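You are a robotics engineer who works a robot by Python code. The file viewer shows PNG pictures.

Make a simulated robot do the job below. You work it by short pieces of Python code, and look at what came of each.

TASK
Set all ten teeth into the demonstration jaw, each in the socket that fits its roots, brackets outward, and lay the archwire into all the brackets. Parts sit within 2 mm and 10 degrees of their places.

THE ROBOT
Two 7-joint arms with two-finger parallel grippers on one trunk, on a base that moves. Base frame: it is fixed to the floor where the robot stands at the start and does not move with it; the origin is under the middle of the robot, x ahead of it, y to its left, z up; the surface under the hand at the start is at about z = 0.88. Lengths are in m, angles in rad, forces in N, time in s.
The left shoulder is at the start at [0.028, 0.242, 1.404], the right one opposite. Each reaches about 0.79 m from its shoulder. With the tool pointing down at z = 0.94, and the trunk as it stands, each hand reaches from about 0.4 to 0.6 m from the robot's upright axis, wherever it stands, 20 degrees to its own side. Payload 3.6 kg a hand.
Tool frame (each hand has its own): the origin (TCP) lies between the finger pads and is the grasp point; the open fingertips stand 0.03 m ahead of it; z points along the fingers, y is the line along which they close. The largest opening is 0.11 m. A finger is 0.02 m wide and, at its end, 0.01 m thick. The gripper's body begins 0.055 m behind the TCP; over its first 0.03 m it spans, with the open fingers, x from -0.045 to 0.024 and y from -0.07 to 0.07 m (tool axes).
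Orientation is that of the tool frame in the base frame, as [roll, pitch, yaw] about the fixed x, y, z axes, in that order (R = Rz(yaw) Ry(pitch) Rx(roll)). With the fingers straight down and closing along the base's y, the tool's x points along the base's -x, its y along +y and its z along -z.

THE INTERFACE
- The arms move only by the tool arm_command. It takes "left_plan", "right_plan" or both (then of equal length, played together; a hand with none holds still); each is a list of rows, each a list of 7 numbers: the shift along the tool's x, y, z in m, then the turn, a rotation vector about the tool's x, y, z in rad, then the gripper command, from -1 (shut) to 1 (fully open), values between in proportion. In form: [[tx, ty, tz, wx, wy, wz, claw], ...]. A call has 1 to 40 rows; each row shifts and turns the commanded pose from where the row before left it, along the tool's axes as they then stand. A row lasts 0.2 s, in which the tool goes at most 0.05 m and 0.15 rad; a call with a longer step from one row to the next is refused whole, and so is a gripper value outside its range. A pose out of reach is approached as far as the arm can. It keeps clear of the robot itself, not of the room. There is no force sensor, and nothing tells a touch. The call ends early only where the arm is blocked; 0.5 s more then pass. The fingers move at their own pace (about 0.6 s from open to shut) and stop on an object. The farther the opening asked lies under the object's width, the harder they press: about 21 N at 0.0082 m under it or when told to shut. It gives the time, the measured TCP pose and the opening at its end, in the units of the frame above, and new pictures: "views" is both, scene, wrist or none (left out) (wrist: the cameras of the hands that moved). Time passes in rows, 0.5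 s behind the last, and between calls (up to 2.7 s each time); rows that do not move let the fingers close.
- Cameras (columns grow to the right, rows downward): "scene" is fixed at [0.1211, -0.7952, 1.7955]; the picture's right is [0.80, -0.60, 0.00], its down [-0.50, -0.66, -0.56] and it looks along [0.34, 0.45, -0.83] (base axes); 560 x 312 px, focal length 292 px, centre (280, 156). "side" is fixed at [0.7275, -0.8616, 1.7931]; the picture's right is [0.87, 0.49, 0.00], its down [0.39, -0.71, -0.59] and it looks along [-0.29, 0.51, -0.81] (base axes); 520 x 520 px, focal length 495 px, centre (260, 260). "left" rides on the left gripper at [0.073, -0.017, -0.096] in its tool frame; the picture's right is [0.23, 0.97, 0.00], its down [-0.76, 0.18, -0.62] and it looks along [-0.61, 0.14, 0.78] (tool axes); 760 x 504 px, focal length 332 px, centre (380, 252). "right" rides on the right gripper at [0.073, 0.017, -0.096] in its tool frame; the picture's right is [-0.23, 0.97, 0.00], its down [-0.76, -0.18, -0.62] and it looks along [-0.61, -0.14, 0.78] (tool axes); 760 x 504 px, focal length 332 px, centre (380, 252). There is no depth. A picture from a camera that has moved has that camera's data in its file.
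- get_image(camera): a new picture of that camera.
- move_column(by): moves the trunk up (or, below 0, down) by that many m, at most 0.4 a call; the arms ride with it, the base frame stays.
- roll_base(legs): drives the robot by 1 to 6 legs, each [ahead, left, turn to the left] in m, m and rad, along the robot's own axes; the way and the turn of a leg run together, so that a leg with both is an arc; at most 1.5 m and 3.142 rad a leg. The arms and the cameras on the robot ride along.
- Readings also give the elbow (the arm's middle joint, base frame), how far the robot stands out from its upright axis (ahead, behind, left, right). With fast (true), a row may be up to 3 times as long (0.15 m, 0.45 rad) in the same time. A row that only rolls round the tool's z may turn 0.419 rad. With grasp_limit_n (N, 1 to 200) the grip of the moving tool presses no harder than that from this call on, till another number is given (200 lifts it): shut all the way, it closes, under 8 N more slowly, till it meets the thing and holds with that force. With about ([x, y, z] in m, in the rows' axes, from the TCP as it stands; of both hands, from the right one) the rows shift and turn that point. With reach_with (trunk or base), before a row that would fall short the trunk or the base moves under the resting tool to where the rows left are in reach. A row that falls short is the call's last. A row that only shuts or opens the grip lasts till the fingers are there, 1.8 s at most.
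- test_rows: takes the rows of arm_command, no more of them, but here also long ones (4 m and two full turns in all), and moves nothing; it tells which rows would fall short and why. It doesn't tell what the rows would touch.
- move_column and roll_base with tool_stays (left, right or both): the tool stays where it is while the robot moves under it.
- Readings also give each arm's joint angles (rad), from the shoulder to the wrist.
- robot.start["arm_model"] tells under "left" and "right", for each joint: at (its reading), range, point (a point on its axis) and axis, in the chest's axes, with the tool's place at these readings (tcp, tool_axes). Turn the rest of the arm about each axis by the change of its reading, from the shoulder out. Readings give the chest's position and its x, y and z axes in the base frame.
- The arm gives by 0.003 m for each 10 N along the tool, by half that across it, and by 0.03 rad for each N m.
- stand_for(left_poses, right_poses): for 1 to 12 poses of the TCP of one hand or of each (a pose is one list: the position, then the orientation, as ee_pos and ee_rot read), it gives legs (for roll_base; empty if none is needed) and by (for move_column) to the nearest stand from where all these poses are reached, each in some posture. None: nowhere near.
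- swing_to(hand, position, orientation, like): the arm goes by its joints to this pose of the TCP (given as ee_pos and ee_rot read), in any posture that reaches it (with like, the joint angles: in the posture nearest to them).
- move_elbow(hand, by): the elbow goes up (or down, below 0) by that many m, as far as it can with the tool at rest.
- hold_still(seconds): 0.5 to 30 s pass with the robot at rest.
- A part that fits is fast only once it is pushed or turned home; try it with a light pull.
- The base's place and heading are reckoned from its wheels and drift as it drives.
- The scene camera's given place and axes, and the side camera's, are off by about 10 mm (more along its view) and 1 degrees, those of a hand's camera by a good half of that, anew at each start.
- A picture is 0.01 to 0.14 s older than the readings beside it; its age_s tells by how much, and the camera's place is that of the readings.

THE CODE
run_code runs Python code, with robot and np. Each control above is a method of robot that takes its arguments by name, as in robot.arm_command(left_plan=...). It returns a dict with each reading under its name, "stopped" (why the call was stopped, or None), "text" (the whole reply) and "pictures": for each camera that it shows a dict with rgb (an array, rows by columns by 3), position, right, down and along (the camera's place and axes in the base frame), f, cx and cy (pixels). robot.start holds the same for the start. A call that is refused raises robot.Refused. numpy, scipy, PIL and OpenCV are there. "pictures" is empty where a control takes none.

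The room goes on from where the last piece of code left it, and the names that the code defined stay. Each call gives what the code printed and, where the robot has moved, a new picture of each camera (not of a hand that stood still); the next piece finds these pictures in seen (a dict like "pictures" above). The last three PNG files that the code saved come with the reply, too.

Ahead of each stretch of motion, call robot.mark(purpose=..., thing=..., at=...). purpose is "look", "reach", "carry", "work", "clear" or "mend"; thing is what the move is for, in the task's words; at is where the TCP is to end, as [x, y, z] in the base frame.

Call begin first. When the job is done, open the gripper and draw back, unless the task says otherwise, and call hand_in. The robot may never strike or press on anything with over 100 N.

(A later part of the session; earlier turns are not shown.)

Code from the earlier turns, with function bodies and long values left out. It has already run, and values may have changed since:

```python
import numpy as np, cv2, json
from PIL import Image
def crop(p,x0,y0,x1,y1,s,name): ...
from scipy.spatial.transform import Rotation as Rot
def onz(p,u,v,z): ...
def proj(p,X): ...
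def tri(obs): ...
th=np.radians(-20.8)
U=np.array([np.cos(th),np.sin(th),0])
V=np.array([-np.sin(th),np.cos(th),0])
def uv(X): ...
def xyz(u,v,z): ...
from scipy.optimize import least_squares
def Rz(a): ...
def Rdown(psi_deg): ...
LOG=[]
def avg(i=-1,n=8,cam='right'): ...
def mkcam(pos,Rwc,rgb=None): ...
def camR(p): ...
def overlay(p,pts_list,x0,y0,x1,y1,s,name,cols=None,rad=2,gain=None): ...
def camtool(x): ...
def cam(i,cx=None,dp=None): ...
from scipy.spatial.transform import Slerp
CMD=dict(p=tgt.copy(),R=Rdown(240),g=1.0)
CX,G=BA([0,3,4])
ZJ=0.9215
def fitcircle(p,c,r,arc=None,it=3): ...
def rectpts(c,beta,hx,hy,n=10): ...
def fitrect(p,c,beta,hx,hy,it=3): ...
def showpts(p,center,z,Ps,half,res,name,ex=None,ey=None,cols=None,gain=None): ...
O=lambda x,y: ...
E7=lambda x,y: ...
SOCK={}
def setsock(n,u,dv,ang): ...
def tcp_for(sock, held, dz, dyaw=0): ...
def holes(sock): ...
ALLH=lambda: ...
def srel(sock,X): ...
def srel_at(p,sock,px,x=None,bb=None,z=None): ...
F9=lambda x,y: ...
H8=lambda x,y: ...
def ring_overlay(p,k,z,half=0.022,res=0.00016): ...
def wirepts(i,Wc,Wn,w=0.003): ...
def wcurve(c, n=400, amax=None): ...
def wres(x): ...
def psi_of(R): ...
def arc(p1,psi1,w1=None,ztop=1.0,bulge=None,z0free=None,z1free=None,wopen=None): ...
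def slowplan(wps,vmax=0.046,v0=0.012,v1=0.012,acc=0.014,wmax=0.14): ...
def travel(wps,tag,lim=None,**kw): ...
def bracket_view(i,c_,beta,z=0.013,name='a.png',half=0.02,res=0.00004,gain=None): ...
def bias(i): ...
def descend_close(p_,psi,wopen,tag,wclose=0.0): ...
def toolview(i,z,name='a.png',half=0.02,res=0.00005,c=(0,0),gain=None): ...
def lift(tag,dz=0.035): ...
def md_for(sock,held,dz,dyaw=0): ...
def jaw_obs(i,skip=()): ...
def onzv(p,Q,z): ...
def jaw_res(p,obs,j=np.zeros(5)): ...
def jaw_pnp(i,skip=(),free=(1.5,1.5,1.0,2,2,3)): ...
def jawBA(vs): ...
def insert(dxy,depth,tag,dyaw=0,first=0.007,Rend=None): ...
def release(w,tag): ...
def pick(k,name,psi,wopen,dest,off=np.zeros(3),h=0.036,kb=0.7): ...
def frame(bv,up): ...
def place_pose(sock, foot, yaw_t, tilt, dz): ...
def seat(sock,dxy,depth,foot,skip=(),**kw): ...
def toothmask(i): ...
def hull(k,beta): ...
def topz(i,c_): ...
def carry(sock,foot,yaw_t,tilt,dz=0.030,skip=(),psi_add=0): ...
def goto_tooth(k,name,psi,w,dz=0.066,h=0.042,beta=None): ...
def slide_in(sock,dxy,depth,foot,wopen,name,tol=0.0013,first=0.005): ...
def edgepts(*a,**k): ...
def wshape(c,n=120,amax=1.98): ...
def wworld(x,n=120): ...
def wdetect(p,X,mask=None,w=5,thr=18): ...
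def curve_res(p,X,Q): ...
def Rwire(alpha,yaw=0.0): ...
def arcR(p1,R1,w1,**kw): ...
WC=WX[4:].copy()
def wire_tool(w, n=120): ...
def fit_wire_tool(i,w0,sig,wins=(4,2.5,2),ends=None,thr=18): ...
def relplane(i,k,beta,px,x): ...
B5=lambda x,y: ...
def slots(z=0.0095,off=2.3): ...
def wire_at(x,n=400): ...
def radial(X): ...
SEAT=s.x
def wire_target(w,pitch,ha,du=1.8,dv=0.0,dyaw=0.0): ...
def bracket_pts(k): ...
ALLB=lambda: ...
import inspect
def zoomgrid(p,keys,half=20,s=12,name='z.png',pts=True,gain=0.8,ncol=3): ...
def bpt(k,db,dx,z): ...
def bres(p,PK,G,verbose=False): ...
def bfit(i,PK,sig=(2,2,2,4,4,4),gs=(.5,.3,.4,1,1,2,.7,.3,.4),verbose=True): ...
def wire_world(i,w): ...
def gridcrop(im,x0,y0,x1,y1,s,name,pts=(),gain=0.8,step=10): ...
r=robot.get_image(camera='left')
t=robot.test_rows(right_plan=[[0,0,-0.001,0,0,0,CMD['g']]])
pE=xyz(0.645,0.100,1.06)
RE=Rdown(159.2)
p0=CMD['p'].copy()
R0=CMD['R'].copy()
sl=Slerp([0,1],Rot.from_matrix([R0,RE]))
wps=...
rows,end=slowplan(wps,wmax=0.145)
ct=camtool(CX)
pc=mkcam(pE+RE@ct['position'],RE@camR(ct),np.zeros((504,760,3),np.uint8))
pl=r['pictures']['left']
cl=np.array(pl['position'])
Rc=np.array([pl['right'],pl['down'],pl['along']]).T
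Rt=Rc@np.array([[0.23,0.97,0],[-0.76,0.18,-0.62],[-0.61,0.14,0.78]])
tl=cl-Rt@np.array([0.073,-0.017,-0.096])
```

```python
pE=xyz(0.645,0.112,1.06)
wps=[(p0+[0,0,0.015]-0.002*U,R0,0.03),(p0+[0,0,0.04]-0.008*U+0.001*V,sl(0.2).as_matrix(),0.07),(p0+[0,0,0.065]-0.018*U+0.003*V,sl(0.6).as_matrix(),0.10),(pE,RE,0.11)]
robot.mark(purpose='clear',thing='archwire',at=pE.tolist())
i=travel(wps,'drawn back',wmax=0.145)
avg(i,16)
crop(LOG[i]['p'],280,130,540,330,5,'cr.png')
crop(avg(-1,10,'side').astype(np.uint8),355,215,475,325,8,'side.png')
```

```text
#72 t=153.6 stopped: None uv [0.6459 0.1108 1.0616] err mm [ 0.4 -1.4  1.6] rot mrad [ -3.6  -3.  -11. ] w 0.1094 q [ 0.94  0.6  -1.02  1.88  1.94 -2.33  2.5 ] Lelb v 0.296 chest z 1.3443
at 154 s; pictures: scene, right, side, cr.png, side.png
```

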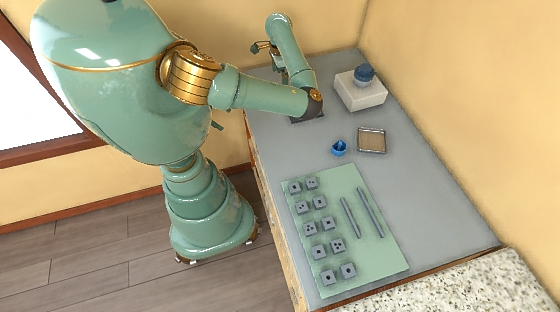

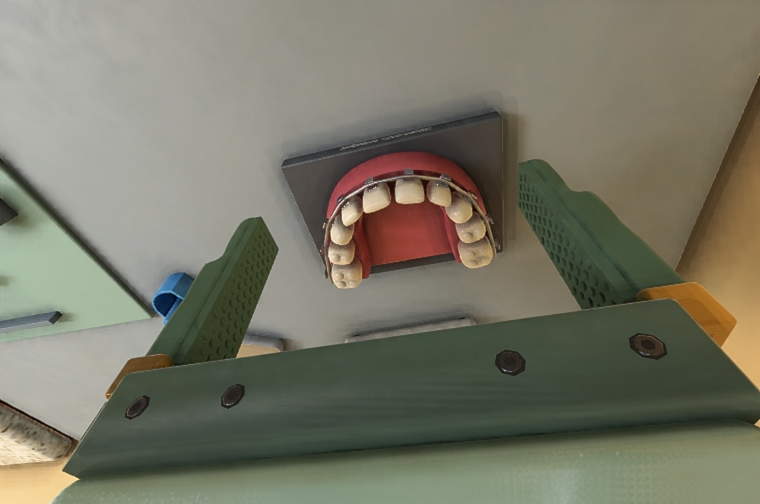

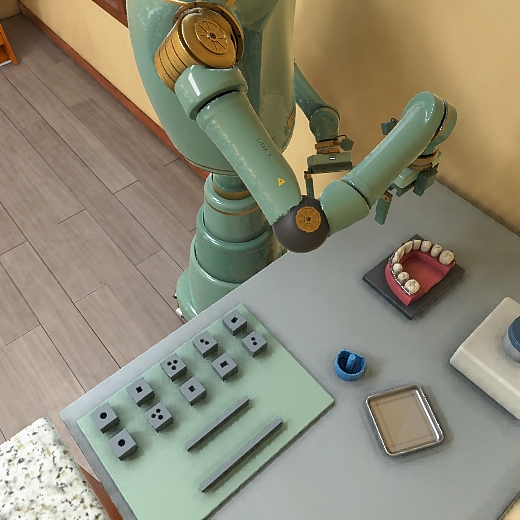

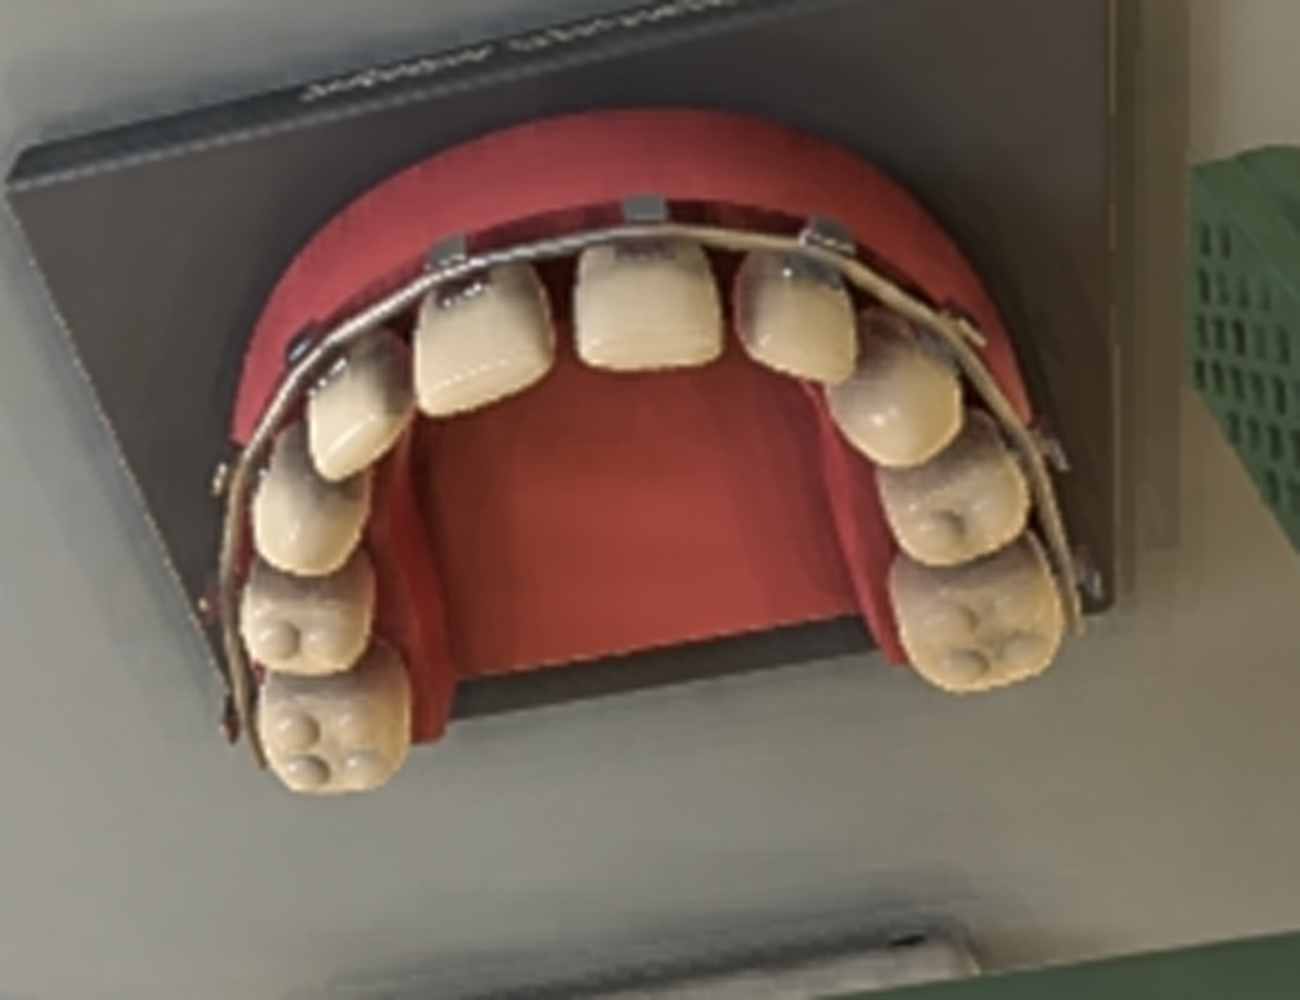

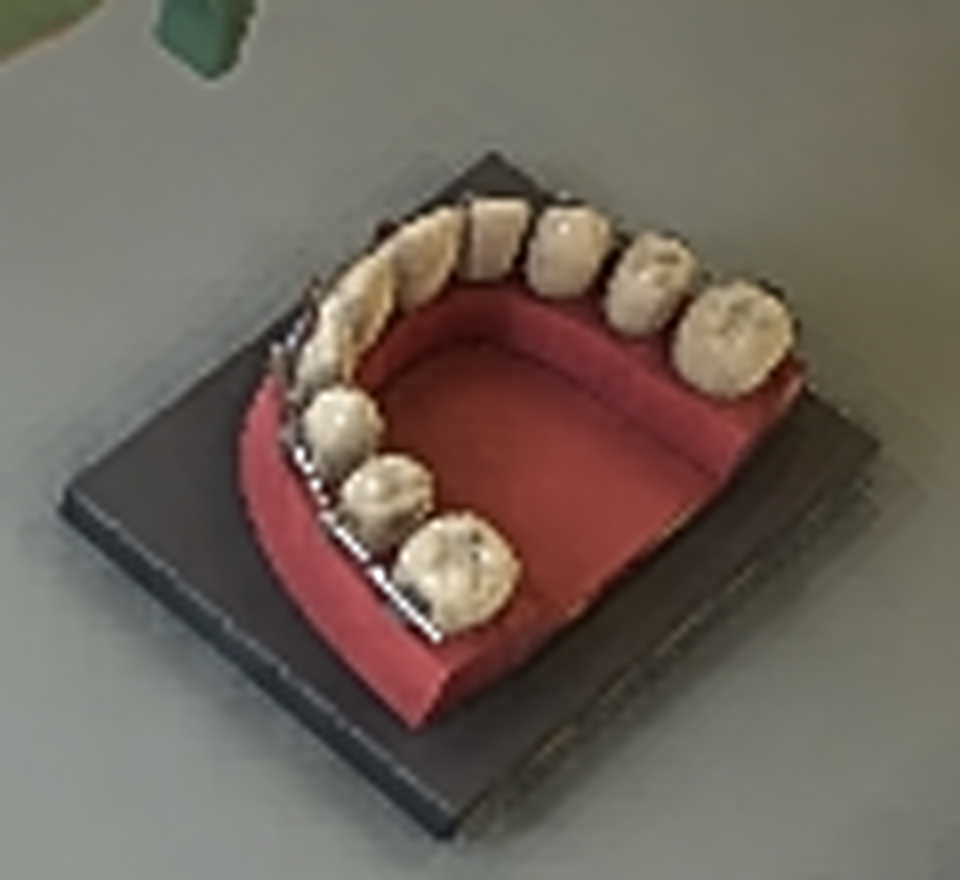

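```python
PK71=dict(lip={'RM':[(150,49.3),(163.3,47.6)],'RP':[(216,47.6),(231.2,48.8)],'RC':[(286,62.8),(301.5,69.6)],'R2':[(349.5,102),(360,113.6)],'R1':[(390.3,158),(395.3,170.3)],'L2':[(400,256.8),(395.6,263.8)]},
 plate={'RM':[(156.7,66.7),(175.6,65.2)],'RP':[(218,66.2),(239,66.7)],'RC':[(281.2,77.8),(302,87.0)],'R1':[(376.3,159.8),(384.2,176.8)]})
d71,G71=bfit(71,PK71,gs=(.1,.1,.1,.2,.2,.3,.2,.1,.1));LOG[71]['dp']=d71
print(zoomgrid(cam(72),list(SOCK),half=12,s=14,pts=True,ncol=4,gain=0.7))
```

```text
lip RM [[0.5, 0.4], [-0.0, 0.6]]
lip RP [[-0.7, -0.5], [-1.1, -0.4]]
lip RC [[1.0, -0.0], [0.5, 0.3]]
lip R2 [[0.5, -0.7], [1.3, -0.8]]
lip R1 [[-0.1, 0.3], [0.1, 0.2]]
lip L2 [[-0.8, -0.1], [-0.4, 0.1]]
plate RM [[0.4, 0.8], [-0.3, 0.5]]
plate RP [[-0.6, -1.1], [-0.8, 0.3]]
plate RC [[0.3, -0.2], [0.6, 0.4]]
plate R1 [[-0.2, -0.4], [-0.4, -0.2]]
dp [ 0.63 -0.38  0.4  -0.98 -1.87  2.19] +- [0.31 0.21 0.41 3.08 4.25 2.32] G [ 6.16  3.04 13.81 -0.21  4.42 13.27  0.56  2.99  8.68]
{'LM': (486, 235), 'RM': (319, 264), 'LP': (479, 209), 'RP': (314, 240), 'LC': (462, 185), 'RC': (317, 213), 'L2': (436, 168), 'R2': (332, 189), 'L1': (399, 164), 'R1': (361, 172)}
at 154 s; pictures: z.png
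```

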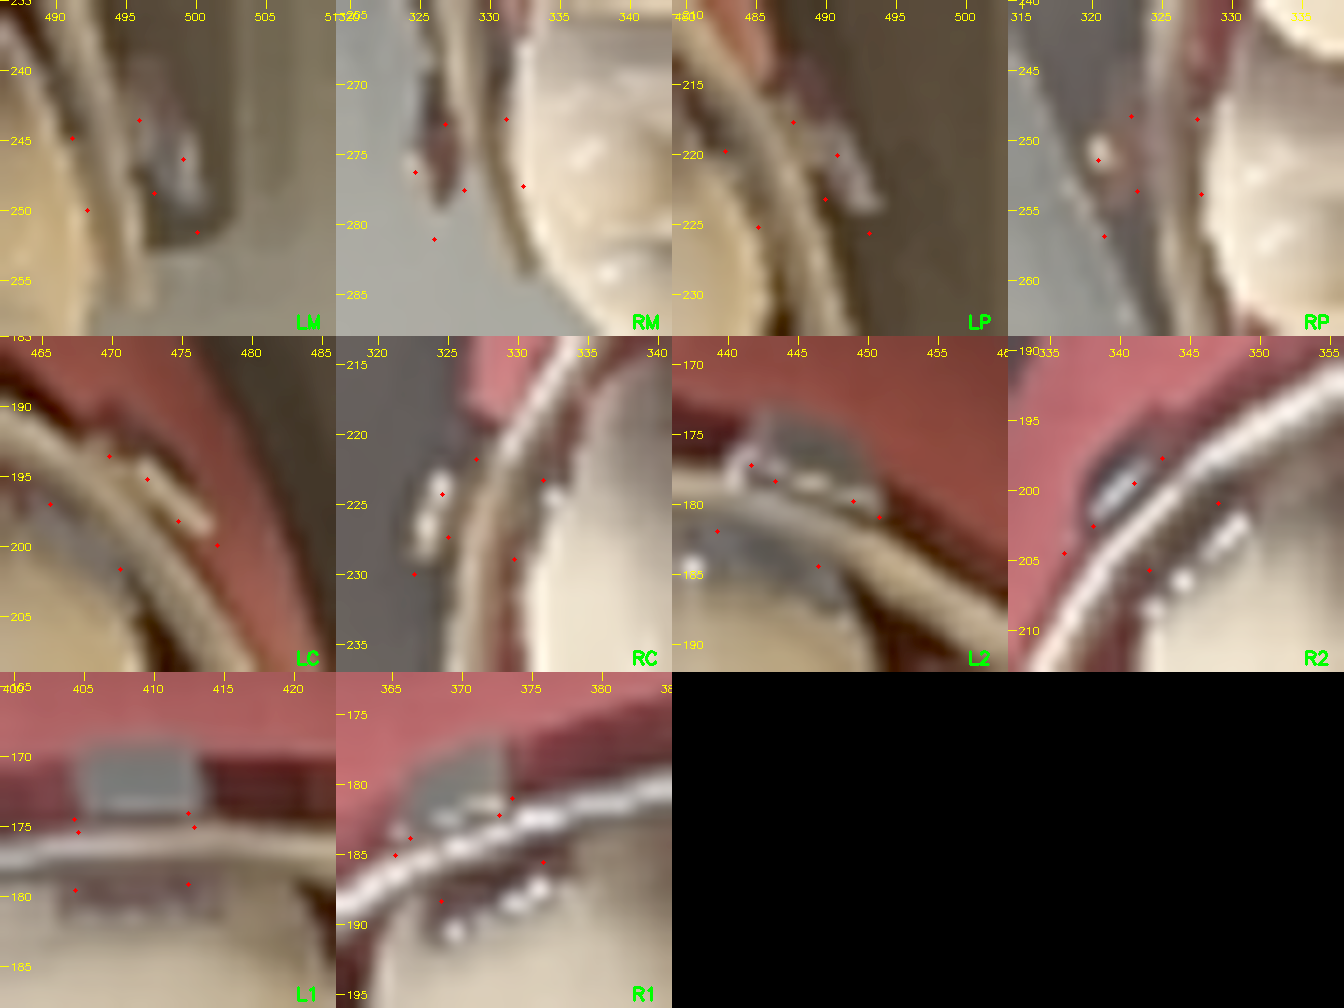

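```python
PK72=dict(lip={'LM':[(499.3,244.5),(500.2,249.7)],'RM':[(324.6,274.3),(326.4,279.0)],'LP':[(491,218.5),(493.5,224)],'RP':[(320.5,249.5),(321,255)],'LC':[(472,193.8),(477,198.8)],'RC':[(324.8,222.8),(323,229)],'L2':[(443,176.8),(450.8,179.8)],'R2':[(342.2,197.7),(337.5,202.5)],'L1':[(405,173.6),(413.4,173.3)],'R1':[(365.3,183.4),(373,181)]})
G0=G71.copy()
d72,G72=bfit(72,PK72,sig=(2,2,2,8,8,8),gs=(.1,.1,.1,.2,.2,.3,.2,.1,.1));LOG[72]['dp']=d72
def wpose(x,n=600):
    X=wshape(WC,n)-[0.04,0,0];X=X@Rot.from_rotvec(np.array(x[3:6])*1e-3).as_matrix().T+[0.04,0,0]
    return xyz((SEAT[0]+x[0])*1e-3,(SEAT[1]+x[1])*1e-3,ZJ+0.010+x[2]*1e-3)+X@Rz(th+SEAT[2]*1e-3).T
Q71=np.array([(150,57.9),(170,55.8),(186,55.4),(212,55.3),(230,56.2),(248,58.9),(280,67.2),(298,73.6),(315,82.2),(338,98.6),(352,110.5),(364.5,125),(376.5,143),(386.5,160),(392.5,178),(396.5,195),(399.2,218),(395,245),(385,262.6)])
Q72=np.array([(490.8,236),(493.3,243),(495,252),(480.5,212),(486.3,219.5),(490.3,231),(463.5,191.3),(471,197),(478,207.5),(437.5,178.7),(449,182.6),(459,188.6),(400,177.4),(411,176.5),(422,176.7),(362,188.3),(371,184),(384,180.5),(355,192.3),(342,201.3),(335,211),(333.5,214.7),(328.5,223),(326.3,235),(325.6,241),(324.8,252),(326,263),(327.5,266),(329,275),(332,282.5)])
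p71,p72=cam(71),cam(72)
f=lambda x:np.r_[curve_res(p71,wpose(x),Q71)/0.6,curve_res(p72,wpose(x),Q72)/0.6,x/np.array([5,5,5,50,50,8])]
s=least_squares(f,np.zeros(6),loss='soft_l1');print(s.x.round(2),np.sqrt(np.diag(np.linalg.inv(s.jac.T@s.jac))).round(2),'median px',np.median(np.abs(s.fun[:-6]))*.6)
print({k:np.round(v,1).tolist() for k,v in radial(wpose(s.x)).items()})
overlay(p72,[wpose(s.x)[::12]],300,150,520,300,6,'ov.png',gain=0.8)
```

```text
lip LM [[-0.4, 0.2], [-0.3, 0.4]]
lip RM [[0.4, 0.2], [0.0, 0.3]]
lip LP [[-0.3, -0.0], [-0.5, 0.1]]
lip RP [[0.3, 0.1], [0.3, 0.1]]
lip LC [[0.5, -0.2], [0.5, -0.4]]
lip RC [[0.2, -0.3], [0.0, -0.7]]
lip L2 [[0.5, -0.0], [0.2, -0.4]]
lip R2 [[-0.8, 0.1], [-1.1, 0.3]]
lip L1 [[-0.2, 0.3], [-0.2, 0.2]]
lip R1 [[0.2, 0.1], [0.1, -0.4]]
dp [ 0.7  -0.55  0.58 -2.86 -3.09  0.58] +- [0.79 0.76 0.89 4.88 5.96 3.  ] G [ 6.17  3.04 13.81 -0.21  4.42 13.27  0.56  2.99  8.68]
[  0.2   -0.32   0.96   1.54 -15.44  -2.35] [ 0.19  0.29  0.47  8.24 13.14  6.53] median px 0.37119610614630894
{'LM': [2.3, 11.7], 'RM': [3.2, 11.5], 'LP': [2.1, 11.3], 'RP': [2.8, 11.1], 'LC': [2.3, 10.9], 'RC': [2.9, 10.7], 'L2': [1.9, 10.6], 'R2': [2.3, 10.4], 'L1': [2.7, 10.4], 'R1': [2.8, 10.3]}
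at 154 s; pictures: ov.png
```

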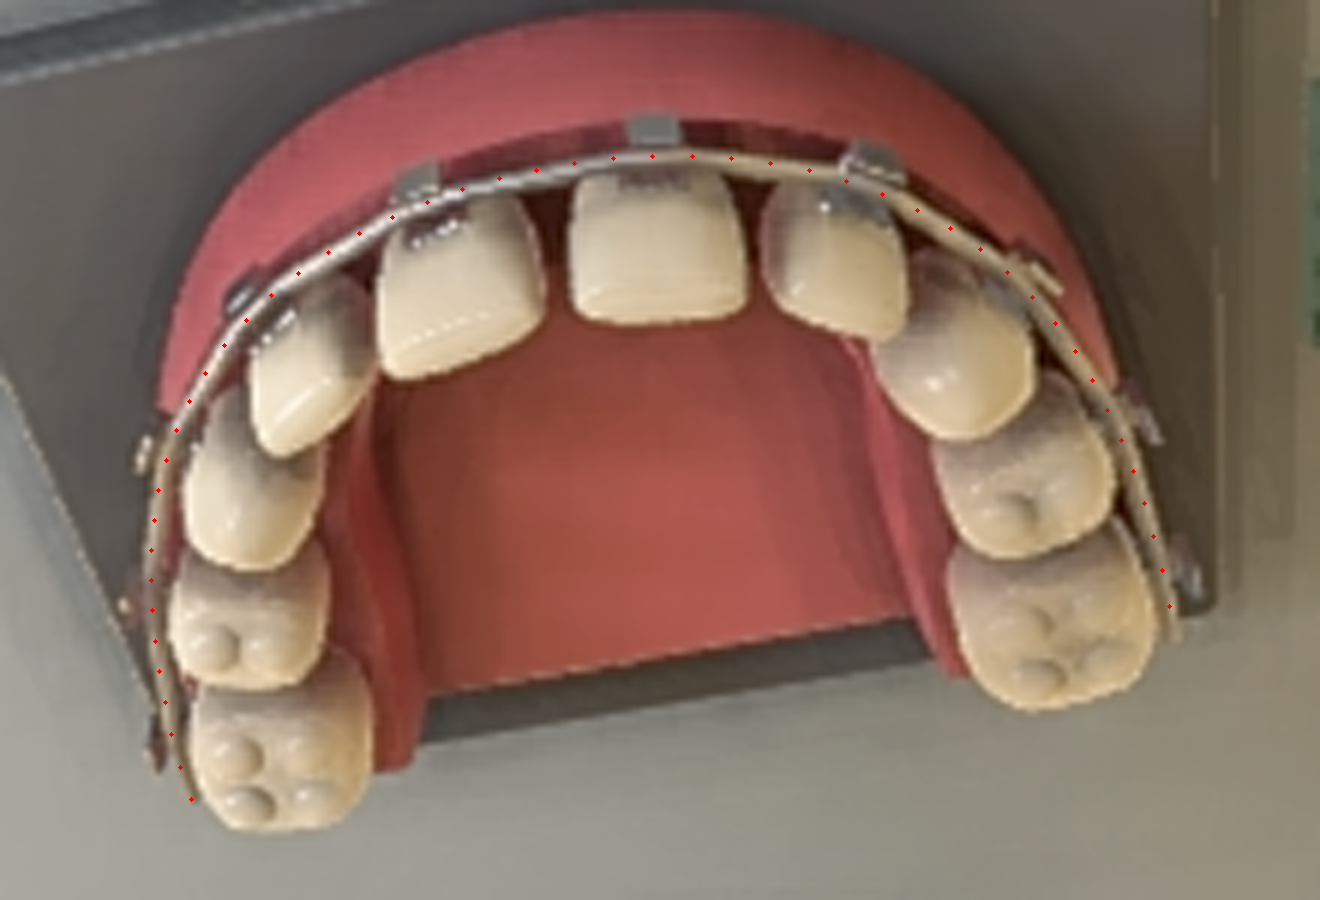

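```python
avg(72,24)
a71,a72=LOG[71]['p']['rgb'],LOG[72]['p']['rgb']
gridcrop(a71,135,38,185,72,20,'a.png',step=5)
gridcrop(a72,316,262,346,292,24,'b.png',step=5,gain=0.9)
gridcrop(a72,480,234,510,264,24,'c.png',step=5,gain=0.8)
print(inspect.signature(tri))
```

```text
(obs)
at 154 s; pictures: a.png, b.png, c.png
```

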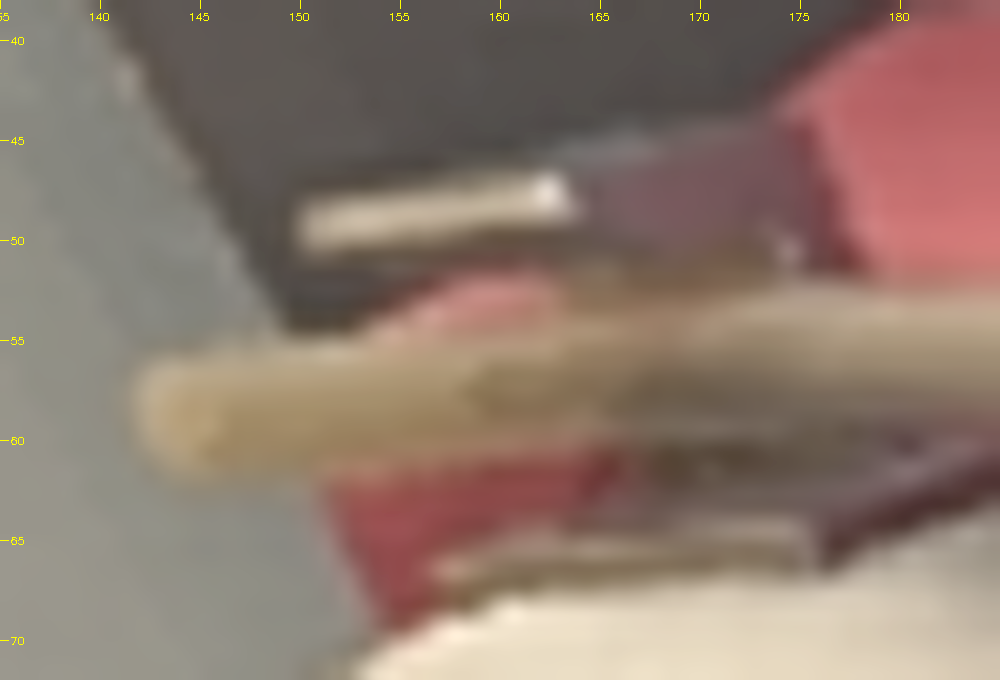

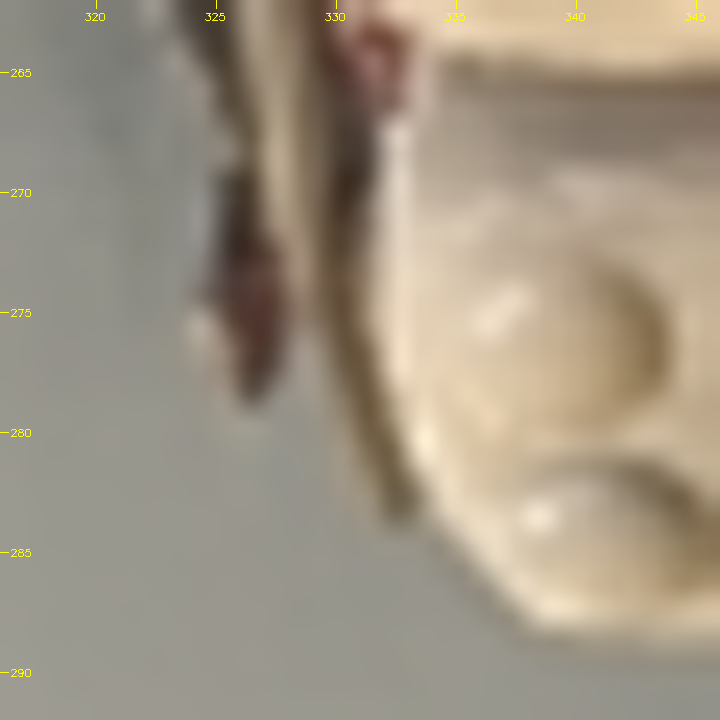

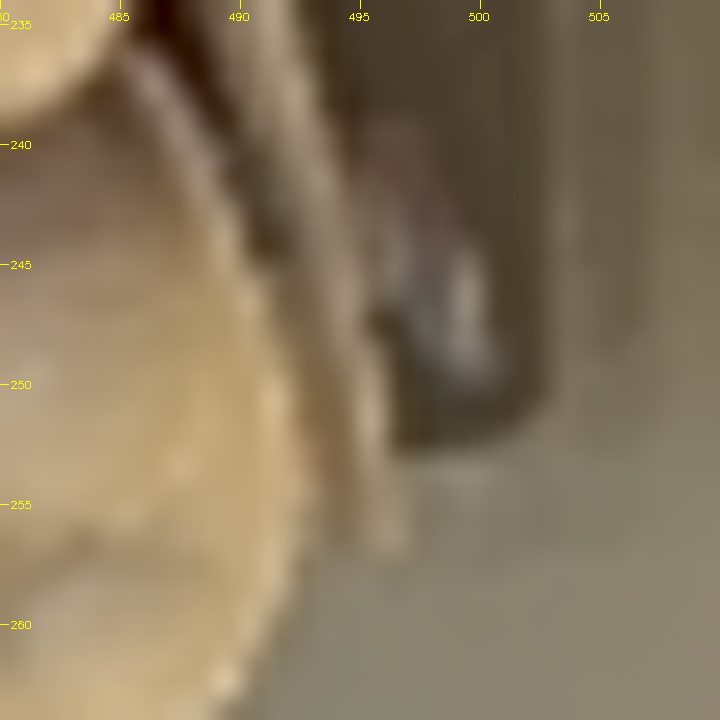

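```python
def tri2(qa,qb):
    s=least_squares(lambda X:np.r_[proj(p71,X)-qa,proj(p72,X)-qb],SOCK['RM'][0]);return (np.array(uv(s.x))*1e3-[0,0,ZJ*1e3]).round(1),s.fun.round(1)
print('wire tip',tri2((144.0,58.9),(332.0,283.3)))
print('lip rear',tri2((150,49.3),(326.4,279.0)),'lip front',tri2((163.3,47.6),(324.6,274.3)))
# left tip: height if it lies at the same reach as the right tip
for z in (9,10,11,12): print(z,'L',(np.array(uv(onz(p72,(495.3,256.6),ZJ+z*1e-3)))*1e3).round(1),'R',(np.array(uv(onz(p72,(332.0,283.3),ZJ+z*1e-3)))*1e3).round(1))
print((np.array([uv(x) for x in wpose(np.zeros(6))[[0,-1]]])*1e3).round(1))
```

```text
wire tip (array([772.2,  30.2,  10.7]), array([-0.1,  0.1, -0. , -0.4]))
lip rear (array([764.3,  27.8,  13.4]), array([ 0.1, -0.1,  0. ,  0.3])) lip front (array([757.3,  28.6,  14.2]), array([ 0. , -0. ,  0. ,  0.1]))
Traceback (most recent call last):
  File "code111", line 6, in <module>
    for z in (9,10,11,12): print(z,'L',(np.array(uv(onz(p72,(495.3,256.6),ZJ+z*1e-3)))*1e3).round(1),'R',(np.array(uv(onz(p72,(332.0,283.3),ZJ+z*1e-3)))*1e3).round(1))
                                                    ~~~^^^^^^^^^^^^^^^^^^^^^^^^^^^^^
TypeError: onz() missing 1 required positional argument: 'z'
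at 154 s; pictures: none, as the robot has not moved
```

```python
s0=robot.start['pictures']['side']['rgb'];s1=avg(-1,4,'side').astype(np.uint8)
Image.fromarray(cv2.resize(np.hstack([s0[180:],s1[180:]]),None,fx=1.5,fy=1.5,interpolation=cv2.INTER_CUBIC)).save('cmp.png')
```

```text
at 154 s; pictures: cmp.png
```

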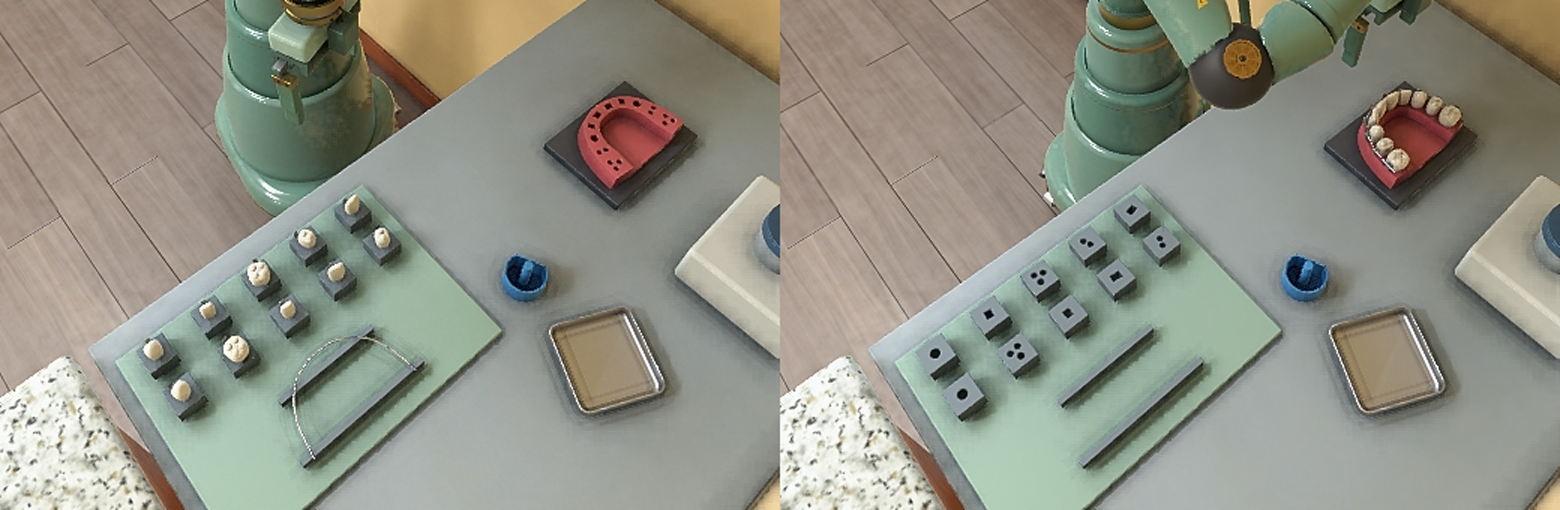

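Request:
hand_in()

```text
Handed in.
```

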